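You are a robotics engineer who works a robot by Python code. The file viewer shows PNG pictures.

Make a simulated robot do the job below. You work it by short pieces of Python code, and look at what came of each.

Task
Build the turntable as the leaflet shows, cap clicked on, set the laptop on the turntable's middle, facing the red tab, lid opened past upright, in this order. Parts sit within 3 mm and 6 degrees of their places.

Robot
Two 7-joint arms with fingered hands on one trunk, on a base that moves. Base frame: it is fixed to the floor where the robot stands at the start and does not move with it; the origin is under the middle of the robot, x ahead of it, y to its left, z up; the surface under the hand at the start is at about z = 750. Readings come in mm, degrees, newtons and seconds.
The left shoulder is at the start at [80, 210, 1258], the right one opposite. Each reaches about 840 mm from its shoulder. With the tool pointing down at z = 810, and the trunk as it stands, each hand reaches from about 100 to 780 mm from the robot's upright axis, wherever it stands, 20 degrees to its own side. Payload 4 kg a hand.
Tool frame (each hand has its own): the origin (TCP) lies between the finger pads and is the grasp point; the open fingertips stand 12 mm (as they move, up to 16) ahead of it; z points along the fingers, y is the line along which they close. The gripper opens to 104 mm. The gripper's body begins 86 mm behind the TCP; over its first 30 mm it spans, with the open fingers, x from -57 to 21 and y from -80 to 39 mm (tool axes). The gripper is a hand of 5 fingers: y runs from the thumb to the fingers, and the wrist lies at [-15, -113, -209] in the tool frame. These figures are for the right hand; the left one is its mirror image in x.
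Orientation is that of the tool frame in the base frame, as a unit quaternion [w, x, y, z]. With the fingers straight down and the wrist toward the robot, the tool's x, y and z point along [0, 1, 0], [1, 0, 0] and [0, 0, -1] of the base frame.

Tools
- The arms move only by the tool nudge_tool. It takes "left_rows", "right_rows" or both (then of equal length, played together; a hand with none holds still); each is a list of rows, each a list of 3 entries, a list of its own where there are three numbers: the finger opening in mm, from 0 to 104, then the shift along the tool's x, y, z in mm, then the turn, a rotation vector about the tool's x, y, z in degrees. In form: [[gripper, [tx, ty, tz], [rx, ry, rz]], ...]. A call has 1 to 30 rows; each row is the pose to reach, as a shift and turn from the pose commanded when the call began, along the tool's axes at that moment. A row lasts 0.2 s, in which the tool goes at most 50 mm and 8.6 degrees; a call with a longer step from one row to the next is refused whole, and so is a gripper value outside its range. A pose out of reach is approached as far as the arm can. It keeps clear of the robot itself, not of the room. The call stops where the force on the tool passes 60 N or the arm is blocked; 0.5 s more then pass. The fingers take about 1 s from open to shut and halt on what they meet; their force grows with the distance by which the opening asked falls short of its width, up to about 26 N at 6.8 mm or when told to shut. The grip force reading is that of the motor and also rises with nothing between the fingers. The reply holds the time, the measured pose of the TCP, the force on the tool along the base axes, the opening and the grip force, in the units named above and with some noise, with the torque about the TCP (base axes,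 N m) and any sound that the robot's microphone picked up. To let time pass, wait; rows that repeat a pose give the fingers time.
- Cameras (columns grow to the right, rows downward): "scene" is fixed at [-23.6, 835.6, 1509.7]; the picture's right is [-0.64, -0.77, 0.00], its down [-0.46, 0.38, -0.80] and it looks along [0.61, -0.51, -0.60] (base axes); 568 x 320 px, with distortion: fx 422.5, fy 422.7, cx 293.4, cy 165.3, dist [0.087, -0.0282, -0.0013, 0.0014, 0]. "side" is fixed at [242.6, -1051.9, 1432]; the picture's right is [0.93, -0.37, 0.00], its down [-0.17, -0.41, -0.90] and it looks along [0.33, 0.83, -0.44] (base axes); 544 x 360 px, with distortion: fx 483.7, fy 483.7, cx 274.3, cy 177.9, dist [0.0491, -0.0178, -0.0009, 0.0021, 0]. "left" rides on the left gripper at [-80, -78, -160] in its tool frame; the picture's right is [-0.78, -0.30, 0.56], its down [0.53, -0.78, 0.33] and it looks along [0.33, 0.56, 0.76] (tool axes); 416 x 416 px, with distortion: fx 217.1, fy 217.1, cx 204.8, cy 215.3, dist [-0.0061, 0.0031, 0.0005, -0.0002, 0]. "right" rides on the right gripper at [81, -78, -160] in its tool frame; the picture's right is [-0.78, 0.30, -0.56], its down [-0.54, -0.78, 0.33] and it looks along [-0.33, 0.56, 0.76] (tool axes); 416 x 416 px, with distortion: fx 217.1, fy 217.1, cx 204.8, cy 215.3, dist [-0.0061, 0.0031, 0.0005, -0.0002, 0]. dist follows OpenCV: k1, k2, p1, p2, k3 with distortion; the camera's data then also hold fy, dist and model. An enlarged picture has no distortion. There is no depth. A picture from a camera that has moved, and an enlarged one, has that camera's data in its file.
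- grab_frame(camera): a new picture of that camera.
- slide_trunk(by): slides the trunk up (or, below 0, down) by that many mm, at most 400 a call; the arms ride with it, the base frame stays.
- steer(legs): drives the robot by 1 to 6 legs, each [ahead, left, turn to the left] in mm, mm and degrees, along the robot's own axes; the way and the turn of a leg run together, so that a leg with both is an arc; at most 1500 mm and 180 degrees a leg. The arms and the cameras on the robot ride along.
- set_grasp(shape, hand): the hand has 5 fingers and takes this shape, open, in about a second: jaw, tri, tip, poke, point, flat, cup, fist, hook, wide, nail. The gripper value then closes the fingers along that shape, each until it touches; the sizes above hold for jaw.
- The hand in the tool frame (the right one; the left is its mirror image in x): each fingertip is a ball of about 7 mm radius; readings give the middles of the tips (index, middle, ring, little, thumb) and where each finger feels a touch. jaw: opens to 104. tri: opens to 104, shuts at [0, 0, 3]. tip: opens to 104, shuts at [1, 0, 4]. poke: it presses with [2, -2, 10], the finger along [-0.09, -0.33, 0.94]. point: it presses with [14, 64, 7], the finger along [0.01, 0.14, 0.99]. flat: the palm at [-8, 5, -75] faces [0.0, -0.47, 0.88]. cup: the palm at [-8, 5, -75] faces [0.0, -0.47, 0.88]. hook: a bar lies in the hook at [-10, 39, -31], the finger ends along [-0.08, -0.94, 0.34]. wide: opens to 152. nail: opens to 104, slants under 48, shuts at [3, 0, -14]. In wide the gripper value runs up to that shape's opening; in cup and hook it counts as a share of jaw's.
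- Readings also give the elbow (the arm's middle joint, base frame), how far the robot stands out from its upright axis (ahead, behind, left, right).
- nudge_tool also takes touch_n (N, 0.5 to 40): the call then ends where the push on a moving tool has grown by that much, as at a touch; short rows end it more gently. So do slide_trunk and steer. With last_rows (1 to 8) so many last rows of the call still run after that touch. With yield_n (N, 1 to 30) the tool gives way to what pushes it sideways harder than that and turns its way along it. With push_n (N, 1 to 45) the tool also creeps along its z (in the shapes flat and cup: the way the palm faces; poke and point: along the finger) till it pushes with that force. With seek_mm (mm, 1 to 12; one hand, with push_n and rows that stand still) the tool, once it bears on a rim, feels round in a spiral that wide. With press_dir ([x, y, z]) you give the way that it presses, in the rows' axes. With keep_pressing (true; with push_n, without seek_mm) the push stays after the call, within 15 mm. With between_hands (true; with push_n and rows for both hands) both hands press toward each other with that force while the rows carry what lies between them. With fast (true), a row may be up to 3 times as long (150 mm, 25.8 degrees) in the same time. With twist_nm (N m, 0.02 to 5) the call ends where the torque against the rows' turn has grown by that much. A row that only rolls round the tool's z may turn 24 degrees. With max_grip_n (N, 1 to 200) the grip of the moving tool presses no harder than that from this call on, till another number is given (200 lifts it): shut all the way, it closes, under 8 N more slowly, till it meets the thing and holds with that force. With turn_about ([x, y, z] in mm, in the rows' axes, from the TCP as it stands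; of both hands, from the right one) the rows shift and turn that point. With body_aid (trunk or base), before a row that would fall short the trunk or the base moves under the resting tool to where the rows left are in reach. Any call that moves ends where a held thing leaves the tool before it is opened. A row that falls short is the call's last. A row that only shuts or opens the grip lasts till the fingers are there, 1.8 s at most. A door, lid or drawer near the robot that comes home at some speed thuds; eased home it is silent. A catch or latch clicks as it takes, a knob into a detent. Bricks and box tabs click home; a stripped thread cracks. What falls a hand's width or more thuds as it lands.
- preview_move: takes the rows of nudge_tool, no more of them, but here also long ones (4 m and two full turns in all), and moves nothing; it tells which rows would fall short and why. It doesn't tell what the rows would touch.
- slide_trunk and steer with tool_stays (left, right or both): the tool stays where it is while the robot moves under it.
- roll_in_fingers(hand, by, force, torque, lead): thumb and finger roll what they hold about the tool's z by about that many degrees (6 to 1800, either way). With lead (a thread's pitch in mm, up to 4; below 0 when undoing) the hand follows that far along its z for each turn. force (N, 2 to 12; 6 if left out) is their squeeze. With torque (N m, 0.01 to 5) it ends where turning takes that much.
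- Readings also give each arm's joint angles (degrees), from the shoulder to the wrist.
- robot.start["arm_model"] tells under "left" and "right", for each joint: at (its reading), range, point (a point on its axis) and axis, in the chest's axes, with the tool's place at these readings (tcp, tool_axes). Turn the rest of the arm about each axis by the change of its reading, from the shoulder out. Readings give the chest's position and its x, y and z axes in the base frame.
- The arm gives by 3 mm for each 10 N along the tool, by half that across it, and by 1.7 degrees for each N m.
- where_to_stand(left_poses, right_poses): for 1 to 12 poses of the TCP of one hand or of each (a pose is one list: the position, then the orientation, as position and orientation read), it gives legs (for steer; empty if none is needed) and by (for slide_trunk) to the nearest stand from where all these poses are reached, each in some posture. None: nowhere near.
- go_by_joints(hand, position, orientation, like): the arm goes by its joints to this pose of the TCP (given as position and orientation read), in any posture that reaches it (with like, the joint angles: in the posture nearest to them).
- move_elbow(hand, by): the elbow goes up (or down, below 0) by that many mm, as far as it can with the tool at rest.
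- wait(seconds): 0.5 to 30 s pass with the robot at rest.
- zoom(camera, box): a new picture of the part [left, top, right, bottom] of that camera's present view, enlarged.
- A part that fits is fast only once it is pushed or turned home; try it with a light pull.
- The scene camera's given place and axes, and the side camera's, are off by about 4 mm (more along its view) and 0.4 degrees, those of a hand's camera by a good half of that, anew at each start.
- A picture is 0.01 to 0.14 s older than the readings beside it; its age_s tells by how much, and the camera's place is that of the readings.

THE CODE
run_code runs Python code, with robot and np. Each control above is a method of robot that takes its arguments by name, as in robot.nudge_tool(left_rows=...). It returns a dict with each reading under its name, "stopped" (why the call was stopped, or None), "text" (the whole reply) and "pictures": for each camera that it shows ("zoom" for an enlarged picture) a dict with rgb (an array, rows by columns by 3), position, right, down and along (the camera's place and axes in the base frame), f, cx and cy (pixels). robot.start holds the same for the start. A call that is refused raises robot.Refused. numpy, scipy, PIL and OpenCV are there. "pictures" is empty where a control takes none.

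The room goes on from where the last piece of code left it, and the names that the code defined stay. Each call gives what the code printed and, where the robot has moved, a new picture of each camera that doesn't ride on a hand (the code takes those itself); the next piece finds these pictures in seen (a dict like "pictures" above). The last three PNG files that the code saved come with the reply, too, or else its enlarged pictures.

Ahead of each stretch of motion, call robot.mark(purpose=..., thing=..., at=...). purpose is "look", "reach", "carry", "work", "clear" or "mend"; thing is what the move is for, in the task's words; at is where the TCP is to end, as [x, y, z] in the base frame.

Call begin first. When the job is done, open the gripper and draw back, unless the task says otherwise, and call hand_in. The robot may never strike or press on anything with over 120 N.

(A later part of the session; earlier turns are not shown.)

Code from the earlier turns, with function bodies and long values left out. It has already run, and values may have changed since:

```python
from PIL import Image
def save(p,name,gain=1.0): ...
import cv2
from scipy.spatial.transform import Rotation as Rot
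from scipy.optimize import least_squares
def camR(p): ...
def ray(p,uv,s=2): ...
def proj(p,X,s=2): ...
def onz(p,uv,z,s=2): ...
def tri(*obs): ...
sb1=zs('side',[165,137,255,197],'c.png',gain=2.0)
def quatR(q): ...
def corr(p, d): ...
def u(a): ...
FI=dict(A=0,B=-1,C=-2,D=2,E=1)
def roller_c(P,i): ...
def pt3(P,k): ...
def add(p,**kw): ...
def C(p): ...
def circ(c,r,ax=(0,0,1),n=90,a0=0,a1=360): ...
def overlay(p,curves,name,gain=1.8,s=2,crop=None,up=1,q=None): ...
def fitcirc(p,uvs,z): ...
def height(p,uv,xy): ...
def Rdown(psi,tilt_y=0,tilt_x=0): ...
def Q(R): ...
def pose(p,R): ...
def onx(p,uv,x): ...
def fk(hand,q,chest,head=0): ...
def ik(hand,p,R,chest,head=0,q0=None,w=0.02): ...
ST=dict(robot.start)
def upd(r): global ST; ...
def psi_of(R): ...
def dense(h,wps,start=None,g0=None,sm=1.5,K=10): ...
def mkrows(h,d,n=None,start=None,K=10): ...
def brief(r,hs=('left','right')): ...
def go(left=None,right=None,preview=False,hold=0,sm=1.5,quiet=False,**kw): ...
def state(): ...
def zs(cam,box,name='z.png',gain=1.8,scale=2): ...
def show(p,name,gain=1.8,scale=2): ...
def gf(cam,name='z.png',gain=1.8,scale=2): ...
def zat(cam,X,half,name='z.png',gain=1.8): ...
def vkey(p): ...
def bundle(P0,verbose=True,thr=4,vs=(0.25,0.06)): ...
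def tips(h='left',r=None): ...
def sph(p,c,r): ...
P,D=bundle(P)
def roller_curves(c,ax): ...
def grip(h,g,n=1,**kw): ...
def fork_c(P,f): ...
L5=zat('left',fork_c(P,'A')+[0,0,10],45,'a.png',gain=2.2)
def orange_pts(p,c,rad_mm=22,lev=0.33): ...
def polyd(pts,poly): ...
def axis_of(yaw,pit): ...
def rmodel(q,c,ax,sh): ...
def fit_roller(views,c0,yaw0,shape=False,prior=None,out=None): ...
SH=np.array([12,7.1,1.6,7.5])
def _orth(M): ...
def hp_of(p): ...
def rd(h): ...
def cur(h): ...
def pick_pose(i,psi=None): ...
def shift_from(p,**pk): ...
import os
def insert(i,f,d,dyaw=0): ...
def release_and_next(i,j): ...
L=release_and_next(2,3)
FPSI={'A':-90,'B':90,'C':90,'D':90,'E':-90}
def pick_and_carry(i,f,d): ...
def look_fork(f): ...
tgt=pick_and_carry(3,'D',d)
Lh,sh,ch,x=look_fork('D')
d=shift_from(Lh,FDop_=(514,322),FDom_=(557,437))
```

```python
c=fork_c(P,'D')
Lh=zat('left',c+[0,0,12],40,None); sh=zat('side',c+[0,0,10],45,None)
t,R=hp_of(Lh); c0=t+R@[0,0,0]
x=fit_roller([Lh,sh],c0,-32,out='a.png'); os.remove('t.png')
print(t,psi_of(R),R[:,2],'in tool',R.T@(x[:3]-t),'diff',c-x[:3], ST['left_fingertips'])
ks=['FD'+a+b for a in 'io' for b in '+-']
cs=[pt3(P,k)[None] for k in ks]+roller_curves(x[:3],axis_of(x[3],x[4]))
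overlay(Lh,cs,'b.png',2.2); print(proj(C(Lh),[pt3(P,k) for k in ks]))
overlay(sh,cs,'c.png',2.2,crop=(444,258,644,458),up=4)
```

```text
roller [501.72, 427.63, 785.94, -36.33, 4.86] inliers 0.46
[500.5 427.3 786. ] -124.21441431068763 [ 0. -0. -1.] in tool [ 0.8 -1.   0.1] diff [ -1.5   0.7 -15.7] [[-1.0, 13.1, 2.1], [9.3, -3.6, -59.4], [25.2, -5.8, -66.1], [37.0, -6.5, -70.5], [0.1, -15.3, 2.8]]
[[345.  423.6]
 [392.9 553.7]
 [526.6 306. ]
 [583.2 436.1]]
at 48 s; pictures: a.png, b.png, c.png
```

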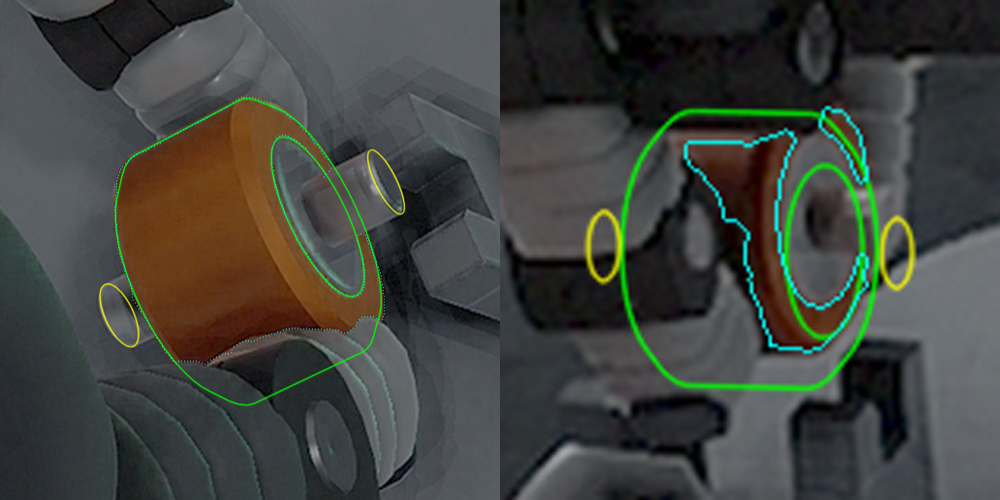

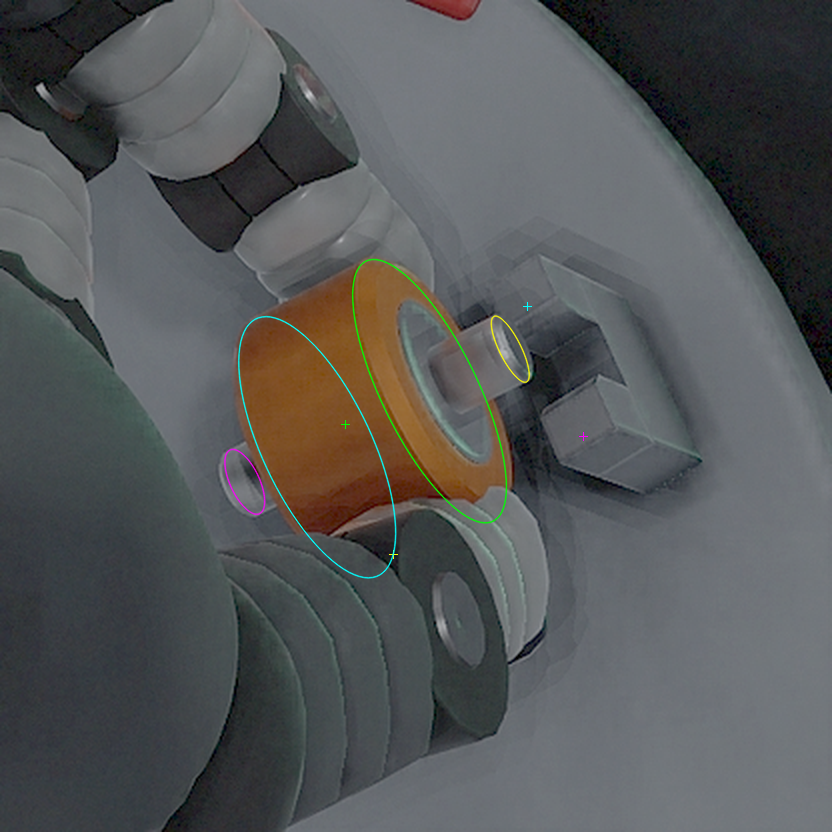

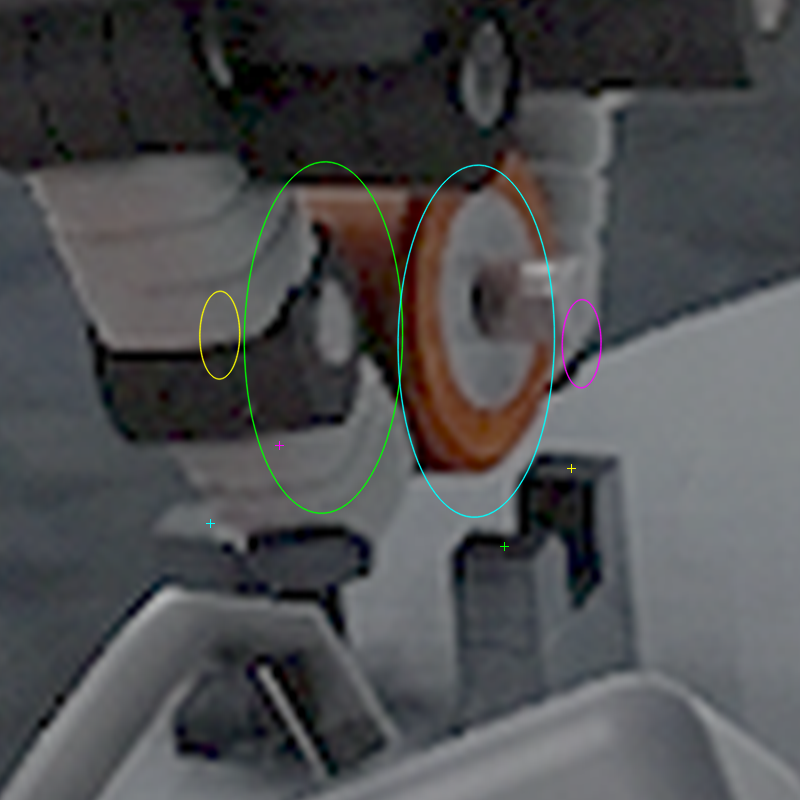

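```python
def fit_roller2(Lh,extra,x0,w=6):
    q=C(Lh); pts,sc=orange_pts(Lh,x0[:3])
    def res(x):
        c=x[:3]; ax=axis_of(x[3],x[4]); hull,hub=rmodel(q,c,ax,SH)
        r=np.minimum(polyd(pts,hull),polyd(pts,hub))/sc
        r=0.2*np.sqrt(np.log1p((r/0.2)**2))
        e=[]
        for p,s,uv in extra:
            o,d=ray(C(p),uv); v=c+ax*s-o; e.append(w*(v-d*(v@d)))
        return np.concatenate([r]+e)
    s=least_squares(res,x0[:5]); print(np.round(s.x,2).tolist(),np.round(s.fun[len(pts):]/w,2).tolist()); return s.x
x=fit_roller2(Lh,[(sh,7.1,(565.7,332.2)),(sh,14,(588.5,332.5))],x,w=2)
print('in tool',R.T@(x[:3]-t),'diff',c-x[:3])
cs=[pt3(P,k)[None] for k in ks]+roller_curves(x[:3],axis_of(x[3],x[4]))+[circ(x[:3]+s*7.1*axis_of(x[3],x[4]),7.5,axis_of(x[3],x[4])) for s in(-1,1)]
overlay(Lh,cs,'b.png',2.2,crop=(180,200,730,620),up=2); overlay(sh,cs,'c.png',2.2,crop=(444,258,644,458),up=4)
```

```text
[501.53, 429.31, 788.23, -35.41, 5.48] [-0.26, 0.01, -0.09, -0.12, -0.0, -0.06]
in tool [-0.3 -2.3 -2.2] diff [ -1.3  -1.  -18. ]
at 48 s; pictures: b.png, c.png
```

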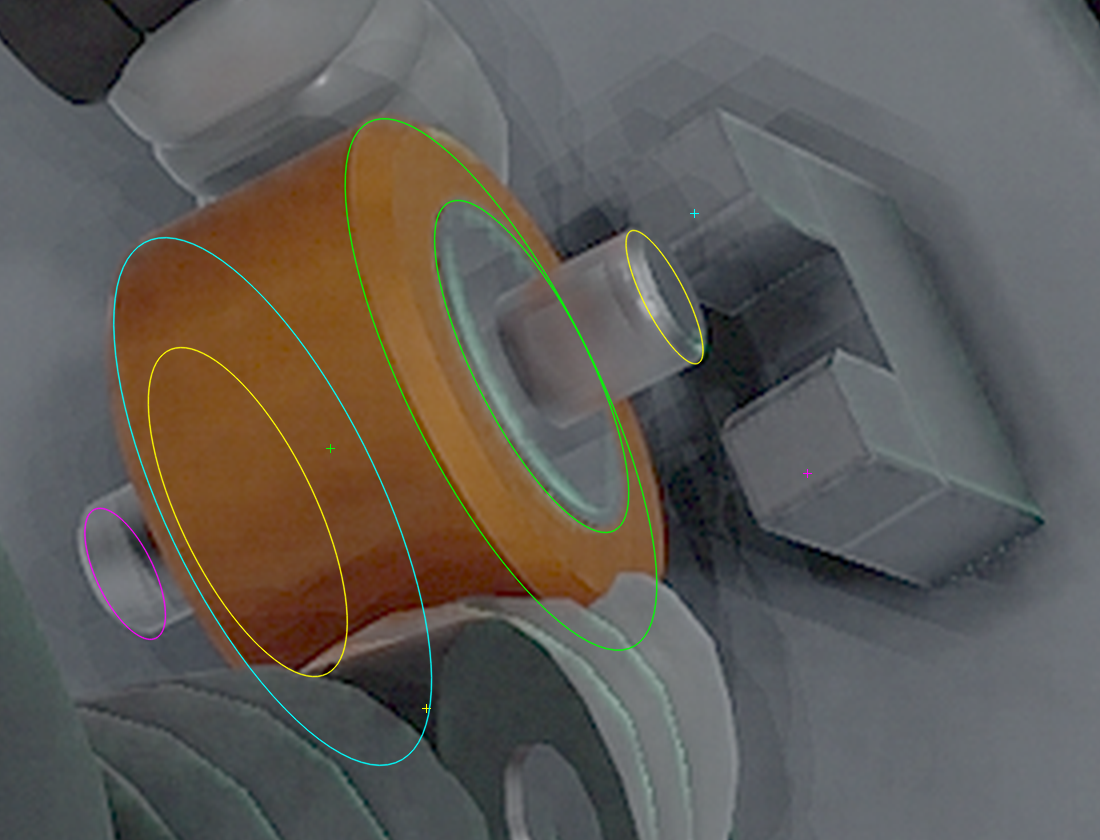

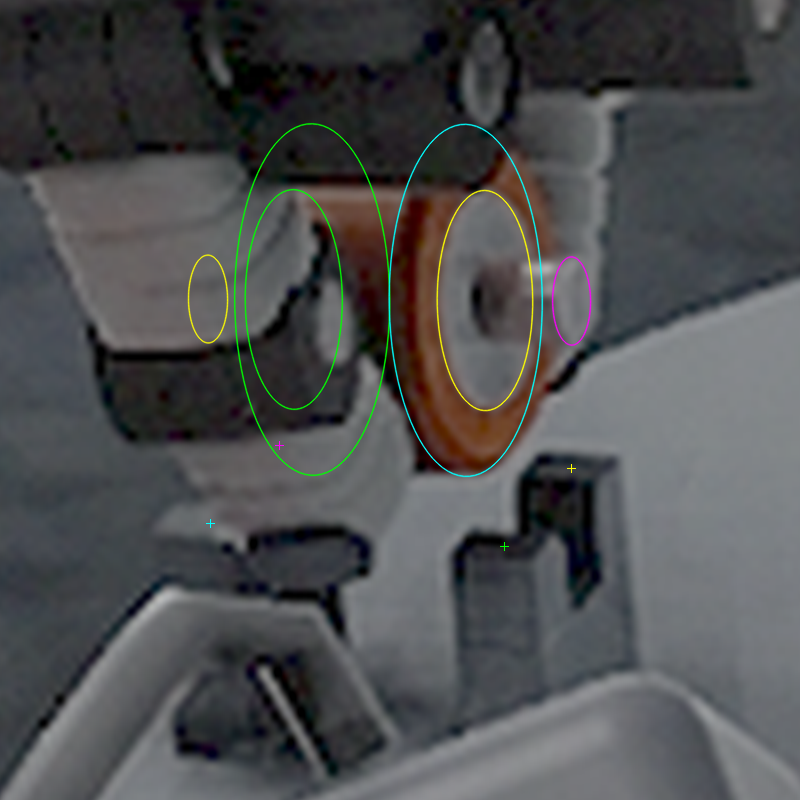

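```python
sb2=zs('side',[165,137,255,197],'a.png',gain=2.0)
def shift_between(p1,p2,box):
    x0,y0,x1,y1=[t//2 for t in box]; g=lambda p: cv2.cvtColor(p['rgb'],cv2.COLOR_RGB2GRAY).astype(np.float32)[y0:y1,x0:x1]
    M=np.eye(2,3,dtype=np.float32); cc,M=cv2.findTransformECC(g(p1),g(p2),M,cv2.MOTION_TRANSLATION); return np.round(M[:,2]*2,2).tolist(),round(cc,2)
print('post',shift_between(sb1,sb2,(480,200,640,380)),'forkC',shift_between(sb1,sb2,(250,400,400,530)))
def local(f,X):
    a=P['ang']+72*FI[f]; v=X-[P['bx'],P['by'],0]; return np.array([v@u(a),v@u(a+90),X[2]])
for uv in [(350,177),(543,633),(400,718),(352,598),(490,513),(390,285),(258,358)]:
    print(local('A',onz(C(L5),(400+uv[0]/3-0.33,230+uv[1]/3-0.33),P['zf'])))
X=onz(C(L5),(400+543/3,230+633/3),P['zf']); print(height(L5,(400+755/3,230+717/3),X[:2]),height(L5,(400+630/3,230+668/3),X[:2]))
for uv in [(720,111),(872,452),(760,520),(724,428)]:
    print(local('D',onz(C(Lh),(180+uv[0]/2,200+uv[1]/2),P['zf'])))
```

```text
post ([-0.47999998927116394, -0.019999999552965164], 0.93) forkC ([0.4000000059604645, -0.25], 0.74)
[ 94.9  -9.1 774.2]
[ 94.7   8.9 774.2]
[100.7   9.  774.2]
[100.7   4.4 774.2]
[ 94.8   4.3 774.2]
[ 95.   -4.8 774.2]
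[100.6  -5.  774.2]
(np.float64(757.4786399111038), np.float64(0.03429595696805484)) (np.float64(767.5831642525379), np.float64(0.030277875846108266))
[121.7  10.1 774.2]
[121.7  -7.4 774.2]
[115.8  -7.4 774.2]
[115.9  -2.9 774.2]
at 48 s; pictures: a.png
```

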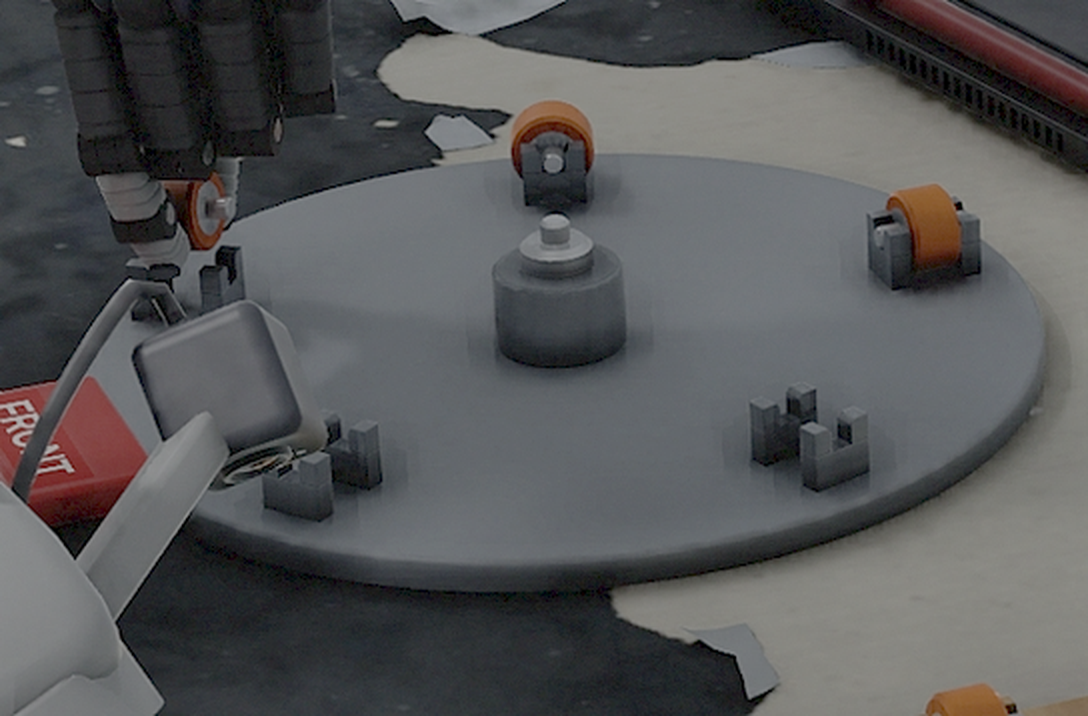

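```python
RC=108.2
def fork_c(P,f): return np.array([P['bx'],P['by'],P['zf']-3.8])+u(P['ang']+72*FI[f])*RC
def fpt(f,rad,lat,z=0): 
    a=P['ang']+72*FI[f]; return np.array([P['bx'],P['by'],P['zf']+z])+u(a)*(RC+rad)+u(a+90)*lat
def near_corners(f,R):
    # corners of the cheek nearest the hand camera: (finger side, outer face), (thumb side, outer face), (thumb side, gap face), bottom(thumb side, outer face)
    a=P['ang']+72*FI[f]; sr=-np.sign(R[:,0]@u(a)); sl=np.sign(R[:,1]@u(a+90))
    return np.array([fpt(f,13.45*sr,9*sl),fpt(f,13.45*sr,-9*sl),fpt(f,7.5*sr,-9*sl),fpt(f,13.45*sr,-9*sl,-16.8)])
def joint(f,Lh,corners,x0,extra=(),masks=(),w=2):
    q0=C(Lh); t,R=hp_of(Lh); pts,sc=orange_pts(Lh,x0[:3]); K=near_corners(f,R)
    md=[(C(p),)+orange_pts(p,x0[:3],16) for p in masks]
    def rob(r): return 0.2*np.sqrt(np.log1p((r/0.2)**2))
    def res(x):
        q=dict(q0); q['position']=q0['position']+x[5:8]
        c=x[:3]; ax=axis_of(x[3],x[4]); hull,hub=rmodel(q,c,ax,SH)
        e=[rob(np.minimum(polyd(pts,hull),polyd(pts,hub))/sc)]
        for qq,pp_,s_ in md:
            hull,hub=rmodel(qq,c,ax,SH); e.append(rob(np.minimum(polyd(pp_,hull),polyd(pp_,hub))/s_))
        for p,s,uv in extra:
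            o,d=ray(C(p),uv); v=c+ax*s-o; e.append(w*(v-d*(v@d)))
        for k,uv in zip(K,corners):
            if uv is not None: e.append((proj(q,k)[0]-uv)/sc*3)
        e.append(x[5:8]*0.35)
        return np.concatenate(e)
    s=least_squares(res,np.r_[x0[:5],0,0,0]); x=s.x; a=P['ang']+72*FI[f]; d=fork_c(P,f)-x[:3]
    print('fit',np.round(x,2).tolist(),'diff',np.round(d,2).tolist(),'rad,tan',round(d@u(a),2),round(d@u(a+90),2),'yaw err',round((x[3]-a+90)%180-90,1),'in tool',R.T@(x[:3]-t-x[5:8]))
    q=dict(q0); q['position']=q0['position']+x[5:8]
    print('corner res',[np.round(proj(q,k)[0]-uv,1).tolist() for k,uv in zip(K,corners) if uv is not None])
    return x,q
cr=lambda uv:(180+uv[0]/2-0.25,200+uv[1]/2-0.25)
x,q=joint('D',Lh,[cr((720,111)),cr((872,452)),cr((760,520)),cr((1046,520))],x,extra=[(sh,7.1,(565.7,332.2)),(sh,14,(588.5,332.5))])
def cheeks(f):
    cs=[]
    for s in(-1,1):
        for l in(-1,1): cs.append(np.array([fpt(f,7.5*s,9*l),fpt(f,13.45*s,9*l),fpt(f,13.45*s,4.6*l),fpt(f,7.5*s,4.6*l),fpt(f,7.5*s,9*l),fpt(f,7.5*s,9*l,-16.8)]))
    return cs
overlay(sh,cheeks('D')+roller_curves(x[:3],axis_of(x[3],x[4])),'c.png',2.2,crop=(444,258,644,458),up=4)
```

```text
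fit [502.3, 430.26, 788.06, -36.17, 4.96, 0.73, 1.79, 0.96] diff [-2.18, -1.89, -17.64] rad,tan 0.83 2.77 yaw err -3.9 in tool [ 0.2 -1.6 -1.1]
corner res [[-1.5, -1.8], [-0.0, 1.6], [0.5, 1.7], [-1.4, 1.7]]
at 48 s; pictures: c.png
```

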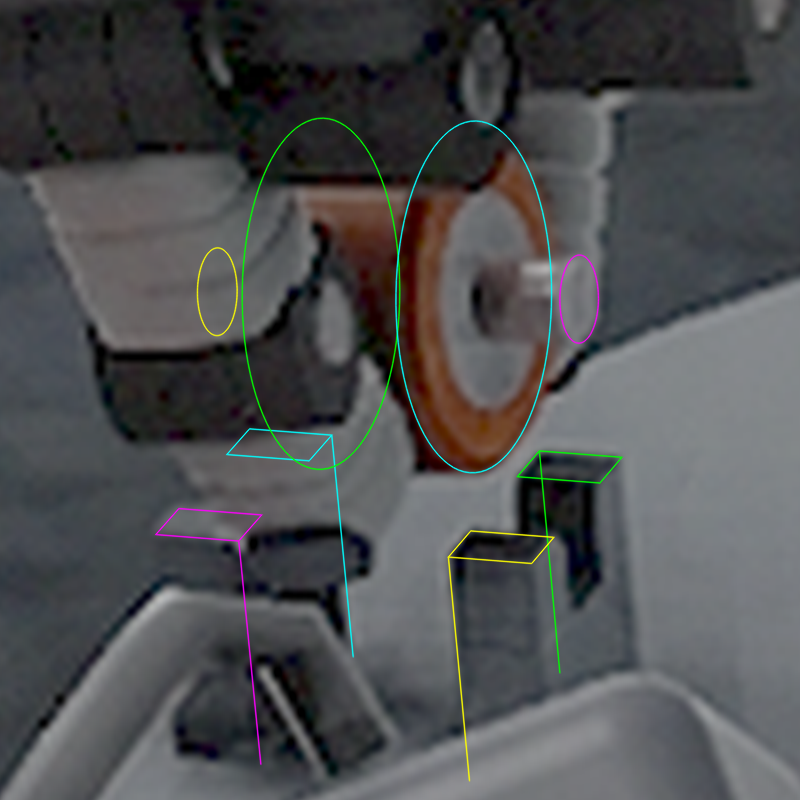

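```python
def align(f,x,q,Lh,zabove,frac=1.0):
    # hand target so that the fitted roller comes level over the fork, zabove mm over its seat
    t,R=hp_of(Lh); dq=q['position']-C(Lh)['position']; c=x[:3]-dq; goal=fork_c(P,f)-dq+[0,0,zabove]
    ax=axis_of(x[3],x[4]); a=u(P['ang']+72*FI[f]); a=a*np.sign(a@ax)
    rv=np.cross(ax,a); dR=Rot.from_rotvec(rv*frac).as_matrix()
    return goal+dR@(t-c),dR@R
tp,tR=align('D',x,q,Lh,17.0); print(tp-cur('left')[0])
robot.mark(purpose='mend',thing='roller 3',at=[float(t) for t in tp])
r=go(left=[dict(p=tp,R=tR,v=2,w=2.5)],sm=1); print(r['left_fingertips'])
def look2(f,zab):
    c=fork_c(P,f)+[0,0,zab]
    Lh=zat('left',c-[0,0,zab*0.35],36,None); sh=zat('side',c,45,None); ch=zat('scene',c,47,None)
    t,R=hp_of(Lh); K=near_corners(f,R); uv=proj(C(Lh),K); print('corners',np.round(uv).tolist())
    x0,y0=(uv.mean(0)-150).astype(int)
    overlay(Lh,[k[None] for k in K],'a.png',2.2,crop=(x0,y0,x0+300,y0+300),up=3); print('crop',x0,y0)
    cs=cheeks(f)+[circ(c+s*7.1*u(P['ang']+72*FI[f]),7.5,u(P['ang']+72*FI[f])) for s in(-1,1)]
    overlay(sh,cs,'b.png',2.2,crop=(444,278,644,478),up=4); overlay(ch,cs,'c.png',2.2,crop=(468,240,668,440),up=4)
    Image.fromarray(np.hstack([np.array(Image.open('b.png')),np.array(Image.open('c.png'))])).save('b.png'); os.remove('c.png')
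    show(Lh,'c.png',2.2)
    return Lh,sh,ch,(lambda uv:(x0+uv[0]/3-0.33,y0+uv[1]/3-0.33))
Lh,sh,ch,cr=look2('D',17)
```

```text
[-2.2 -1.9 -0.6]
t 48.8 stopped: None
  left [498.9, 425.4, 787.4] psi -120.8 z [-0.072, 0.04, -0.997] F [0.5, -1.1, 0.0] T [0.01, 0.02, -0.01] w 17.4 gf 11.9
  | left_touch: [[-1.5, 9.2, 1.8], -, -, -, [0.1, -13.2, 1.8]]
  | left joints allow a turn about the tool's z of: [130.0, -40.0]
[[-1.0, 13.1, 2.1], [9.3, -3.6, -59.4], [25.2, -5.8, -66.1], [37.0, -6.5, -70.5], [0.1, -15.3, 2.8]]
corners [[567.0, 269.0], [642.0, 475.0], [575.0, 507.0], [723.0, 517.0]]
crop 476 292
at 49 s; pictures: scene, side, a.png, b.png, c.png
```

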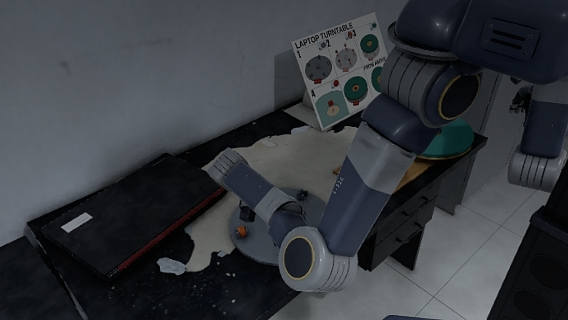

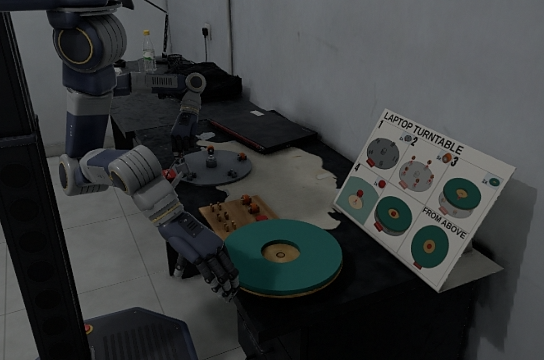

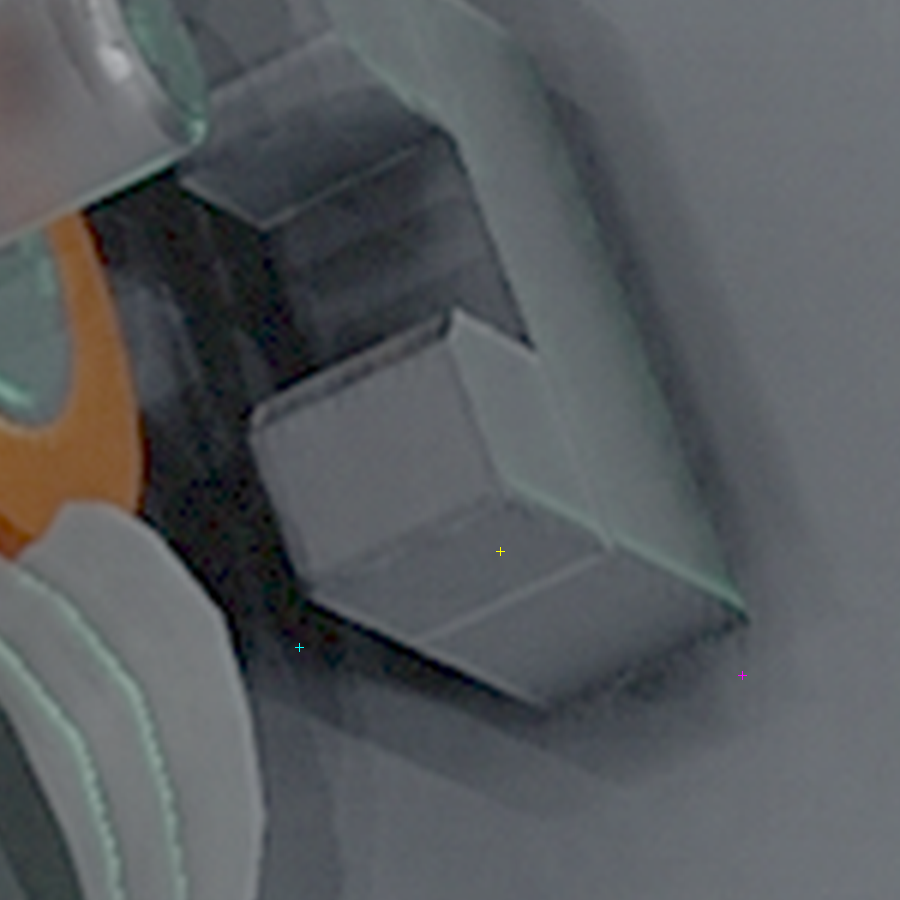

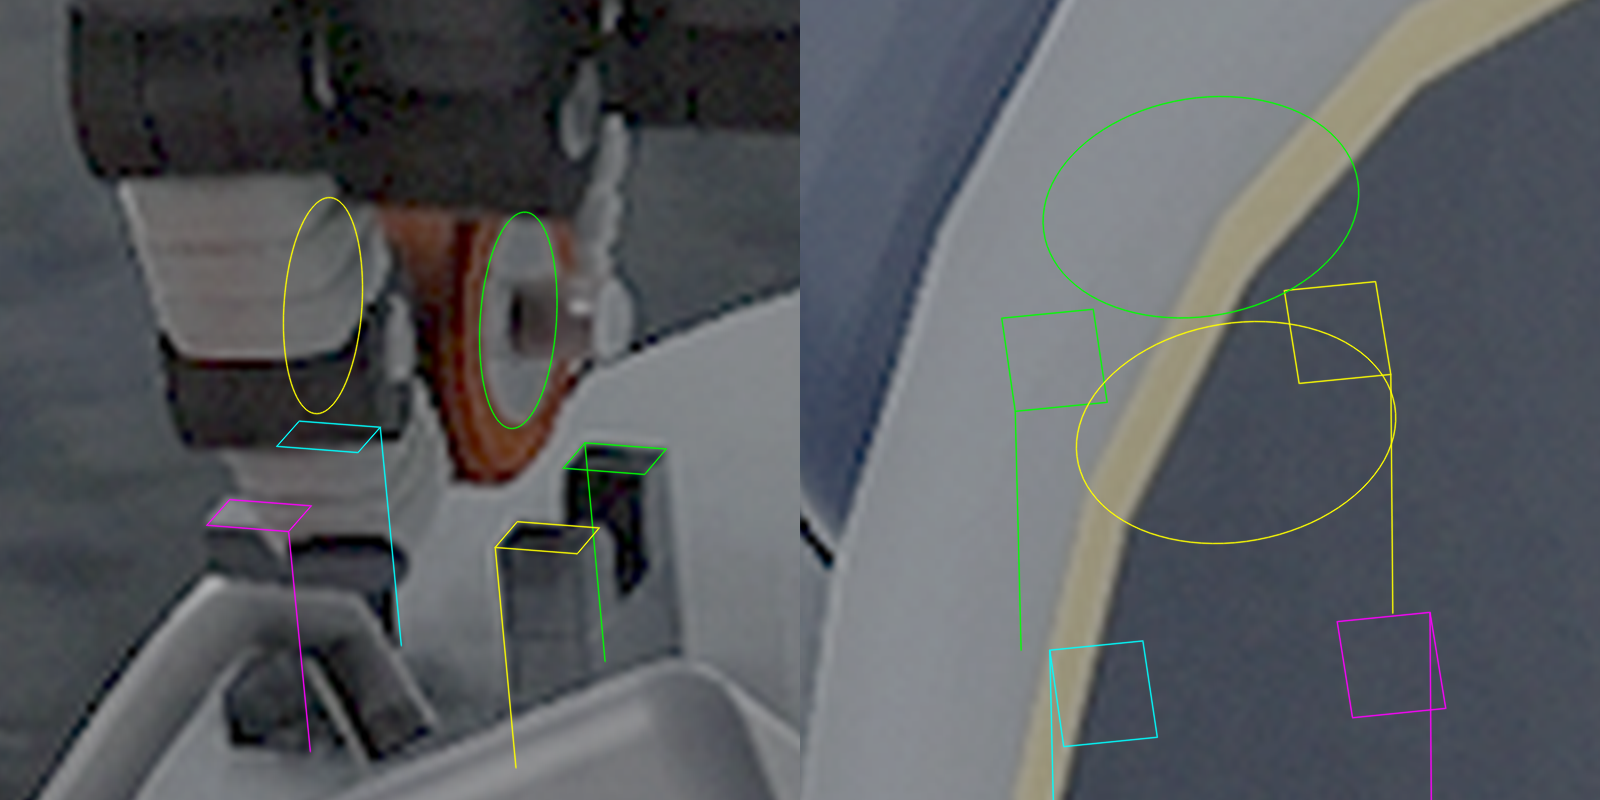

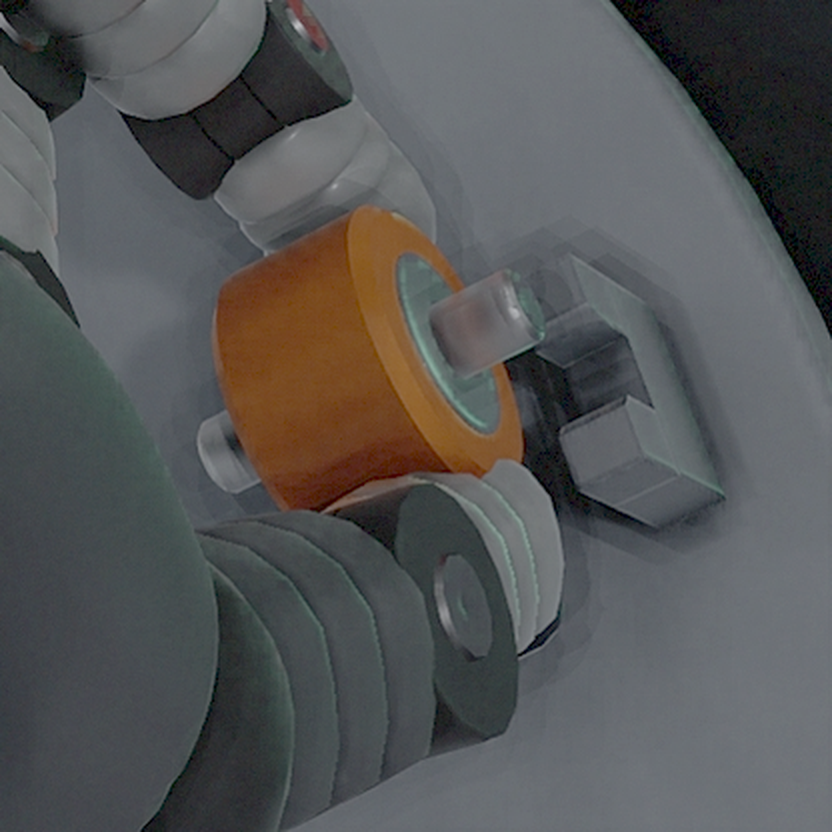

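```python
x,q=joint('D',Lh,[(570,253),cr((503,487)),cr((308,593)),cr((748,615))],np.r_[fork_c(P,'D')+[0,0,17],-32,0],extra=[(sh,7.1,(444+514/4-0.37,278+318/4-0.37))])
tp,tR=align('D',x,q,Lh,0.3); print(tp-cur('left')[0])
```

```text
fit [500.42, 427.56, 787.97, -32.4, 0.15, 1.16, 1.07, 0.67] diff [-0.31, 0.81, -17.55] rad,tan 0.69 -0.52 yaw err -0.1 in tool [ 0.2 -1.6 -1.2]
corner res [[-1.2, -0.5], [0.5, 2.5], [-1.3, -0.9], [-1.1, 2.3]]
[ -0.3   0.8 -17.3]
at 49 s; pictures: none, as the robot has not moved
```

```python
def insert(i,f,d,Rn=None,purpose='carry',lead=1.5):
    p,R=cur('left')
    robot.mark(purpose=purpose,thing='roller %d'%i,at=[float(t) for t in p+d])
    r=go(left=[dict(p=p+[d[0],d[1],min(-0.3,d[2]+17)],R=R if Rn is None else Rn,v=3,n=lead),dict(p=p+d+[0,0,11],v=2.5),dict(p=p+d,v=3.5)],touch_n=2.5,sm=1)
    c=fork_c(P,f)
    L=zat('left',c,40,'a.png',2.2); s=zat('side',c,45,None); k=zat('scene',c,47,None)
    cs=roller_curves(c,u(P['ang']+72*FI[f]))
    overlay(s,cs,'b.png',2.2,crop=(394,208,694,508),up=2); overlay(k,cs,'c.png',2.2,crop=(418,170,718,470),up=2)
    Image.fromarray(np.hstack([np.array(Image.open('b.png')),np.array(Image.open('c.png'))])).save('b.png'); os.remove('c.png')
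    return r
a=P['ang']+72*FI['D']
r=insert(3,'D',u(a)*0.3-u(a+90)*0.5+[0,0,-17.0],lead=1)
```

```text
t 51.2 stopped: stopped in row 8 (left hand): the force on the tool changed by as much as was asked; the commanded pose now lies on the row's line, as far along as the tool got
  left [499.2, 424.7, 771.4] psi -120.8 z [-0.072, 0.04, -0.997] F [1.7, 0.4, 1.6] T [0.02, 0.0, 0.02] w 15.2 gf 11.8
  | left_touch: [[-1.0, 10.3, 3.5], -, -, -, [0.1, -12.8, 1.3]]
  | left joints allow a turn about the tool's z of: [120.0, -40.0]
  | stopped in row 8 (left hand): the force on the tool changed by as much as was asked; the commanded pose now lies on the row's line, as far along as the tool got
at 51 s; pictures: scene, side, a.png, b.png
```

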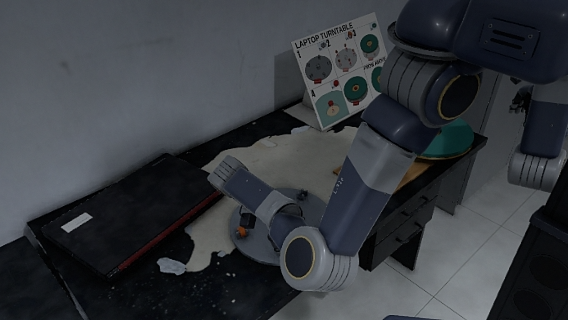

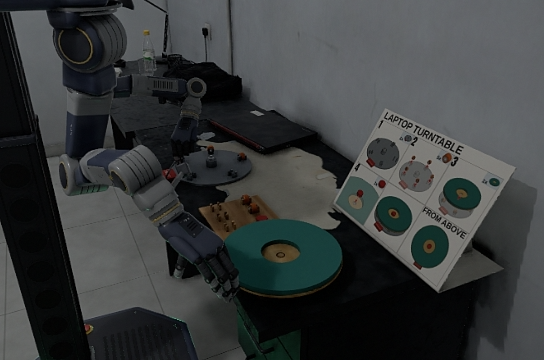

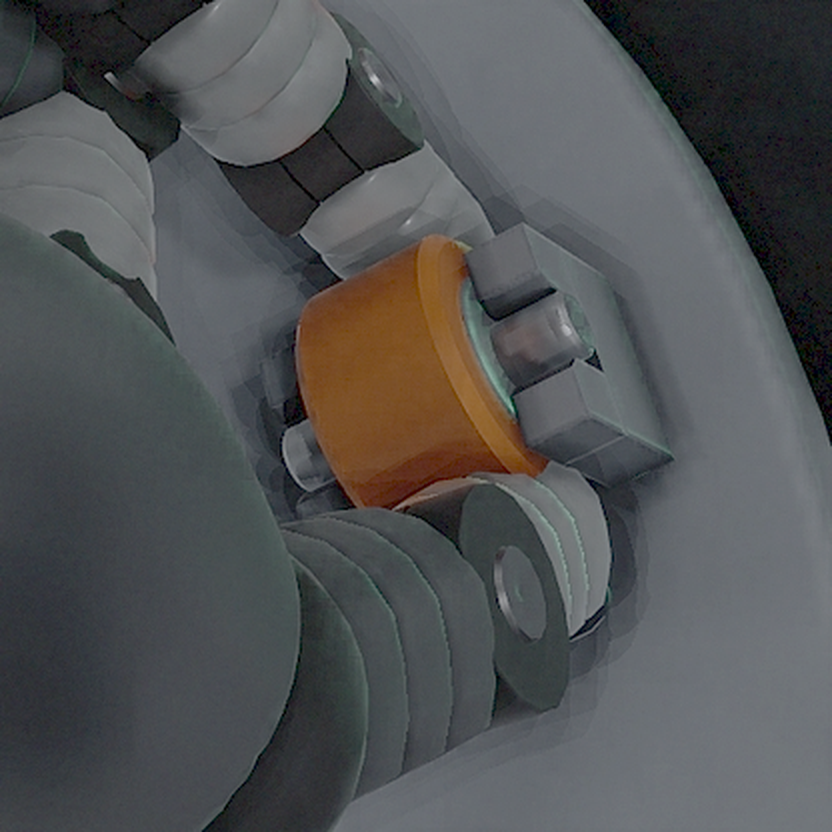

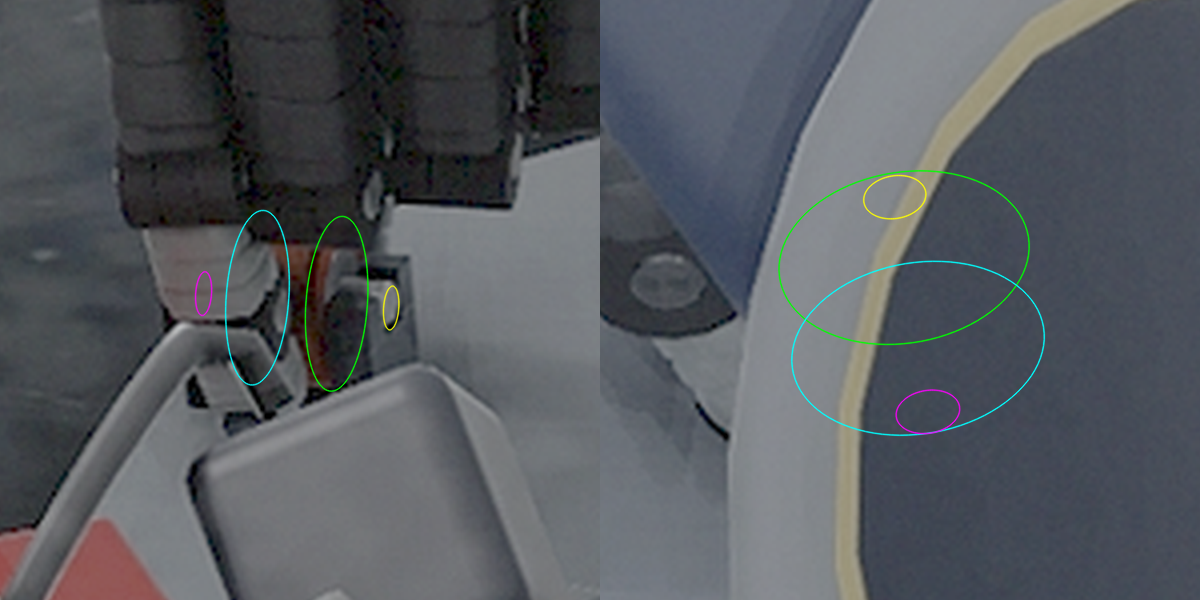

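```python
def release_and_next(i,j,up=1.5):
    p,R=cur('left')
    robot.mark(purpose='clear',thing='roller %d'%i,at=[float(t) for t in p+[0,0,30]])
    go(left=[dict(g=30,n=1),dict(p=p+[0,0,up],g=42,n=1),dict(n=1)],sm=0,quiet=True)
    tp,tR=pick_pose(j)
    robot.mark(purpose='reach',thing='roller %d'%j,at=[float(t) for t in tp])
    go(left=[dict(p=p+[0,0,50],v=25),dict(p=tp+[0,0,50],R=tR),dict(p=tp+[0,0,30],v=20)])
    print(cur('left')[0],tp, ST['left_elbow'],ST['left_joint angles'])
    L=zat('left',roller_c(P,j)+[0,0,770],45,None); ks=['R%da'%j,'R%db'%j]
    overlay(L,[pt3(P,k)[None] for k in ks],'a.png',2.2); print(proj(C(L),[pt3(P,k) for k in ks]))
    return L
L=release_and_next(3,5)
s7=zat('scene',[590,370,770],60,'b.png',2.0)
```

```text
t 56.9 stopped: None
  left [620.7, 36.5, 800.7] psi -86.6 z [-0.002, 0.004, -1.0] F [-0.5, -0.3, -0.3] T [0.0, -0.03, 0.0] w 43.7 gf 0.0
  | left joints allow a turn about the tool's z of: [70.0, -170.0]
[618.9  38.1 799.7] [619.7  38.6 772.8] [452.1, 397.1, 1021.6] [5.7, 39.3, -67.4, 66.3, 60.1, -55.6, -42.6]
[[512.5 420.6]
 [465.8 308.2]]
at 57 s; pictures: scene, side, a.png, b.png
```

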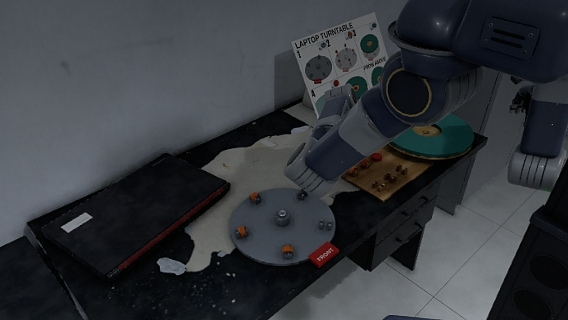

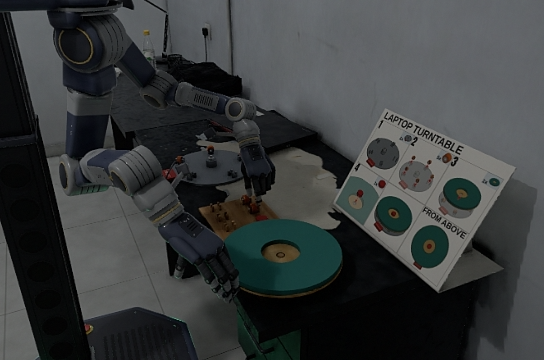

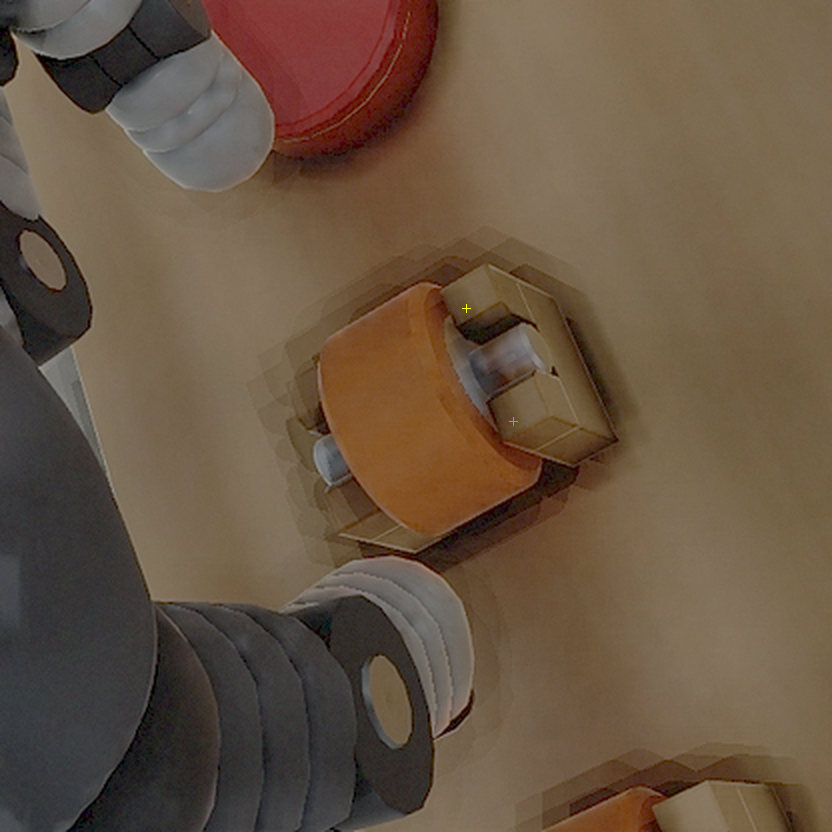

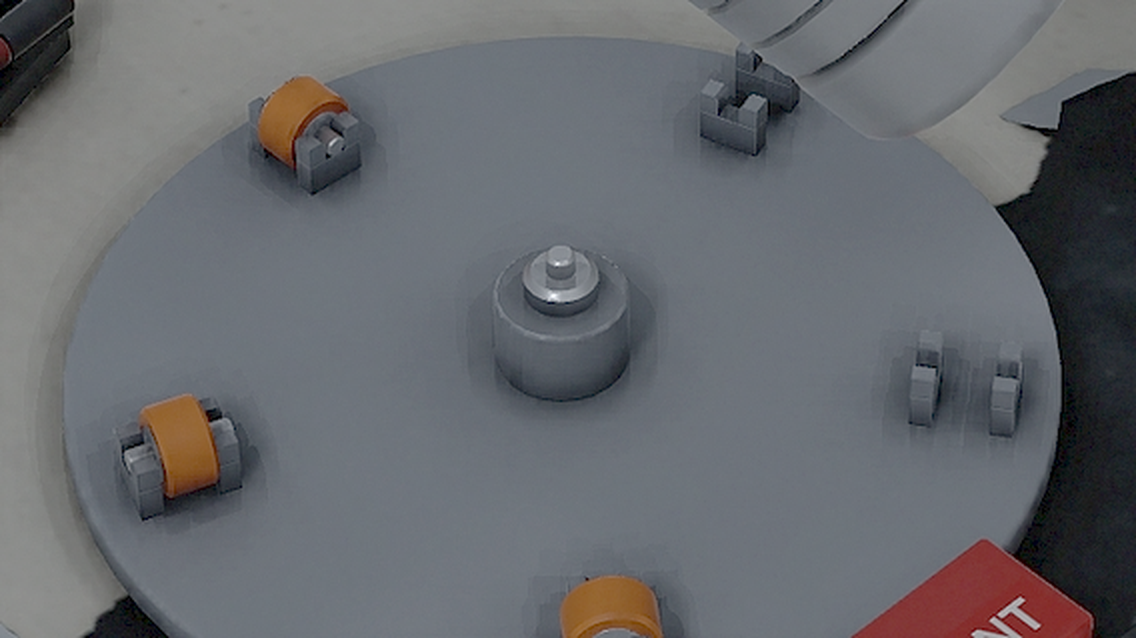

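```python
def pick_and_carry(i,f,d,g=34,zab=18):
    tp,tR=pick_pose(i); tp=tp+d+tR@[0,-0.3,-0.8]
    robot.mark(purpose='reach',thing='roller %d'%i,at=[float(t) for t in tp])
    go(left=[dict(p=tp+[0,0,14],R=tR,g=g,v=8),dict(p=tp,v=10)],sm=1)
    r=grip('left',0,max_grip_n=12)
    if not 17<r['left_gripper_width']<26: print('bad grip'); return None
    p,R=cur('left'); Rf=Rdown(P['ang']+72*FI[f]+FPSI[f]); tgt=fork_c(P,f)-Rf@[0,1.0,3.5]
    robot.mark(purpose='carry',thing='roller %d'%i,at=[float(t) for t in tgt])
    go(left=[dict(p=p+[0,0,48],v=25),dict(p=tgt+[0,0,48],R=Rf),dict(p=tgt+[0,0,zab+8],v=14),dict(p=tgt+[0,0,zab+2],v=5)],hold=0)
    return tgt
d=shift_from(L,R5a=(520,410),R5b=(472,293))
tgt=pick_and_carry(5,'C',d)
Lh,sh,ch,cr=look2('C',20)
```

```text
shifts [[-1.16, -0.67, 0.0], [-1.23, -1.23, 0.0]]
t 58.1 stopped: None
  left [620.0, 36.8, 777.1] psi -86.0 z [0.002, -0.002, -1.0] F [0.1, 0.7, -0.8] T [-0.01, 0.01, 0.02] w 35.3 gf 0.1
  | left joints allow a turn about the tool's z of: [60.0, -160.0]
t 59.6 stopped: None
  left [620.2, 37.0, 777.2] psi -86.0 z [0.004, -0.002, -1.0] F [-0.5, 0.1, 1.0] T [0.01, -0.01, 0.02] w 19.4 gf 12.4
  | left_mean force: [0.22, -0.12, 0.2]
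  | left_touch: [[-0.6, 11.4, 4.9], -, -, -, [-0.2, -12.2, 2.7]]
  | right_mean force: [0.15, 0.11, -0.01]
  | left joints allow a turn about the tool's z of: [60.0, -160.0]
[[-1.0, 15.8, 3.7], [8.2, -4.7, -52.1], [25.7, -6.8, -60.4], [36.1, -6.2, -66.4], [0.6, -18.2, 2.7]]
t 63.0 stopped: None
  left [509.2, 300.6, 797.3] psi -50.4 z [-0.001, 0.004, -1.0] F [-0.1, 0.2, -0.4] T [0.02, 0.02, -0.01] w 19.0 gf 12.4
  | left_touch: [[0.3, 11.6, 3.7], -, -, -, [-0.6, -11.7, 3.5]]
  | left joints allow a turn about the tool's z of: [230.0, 0.0]
corners [[562.0, 264.0], [643.0, 456.0], [582.0, 490.0], [732.0, 491.0]]
crop 479 275
at 63 s; pictures: scene, side, a.png, b.png, c.png
```

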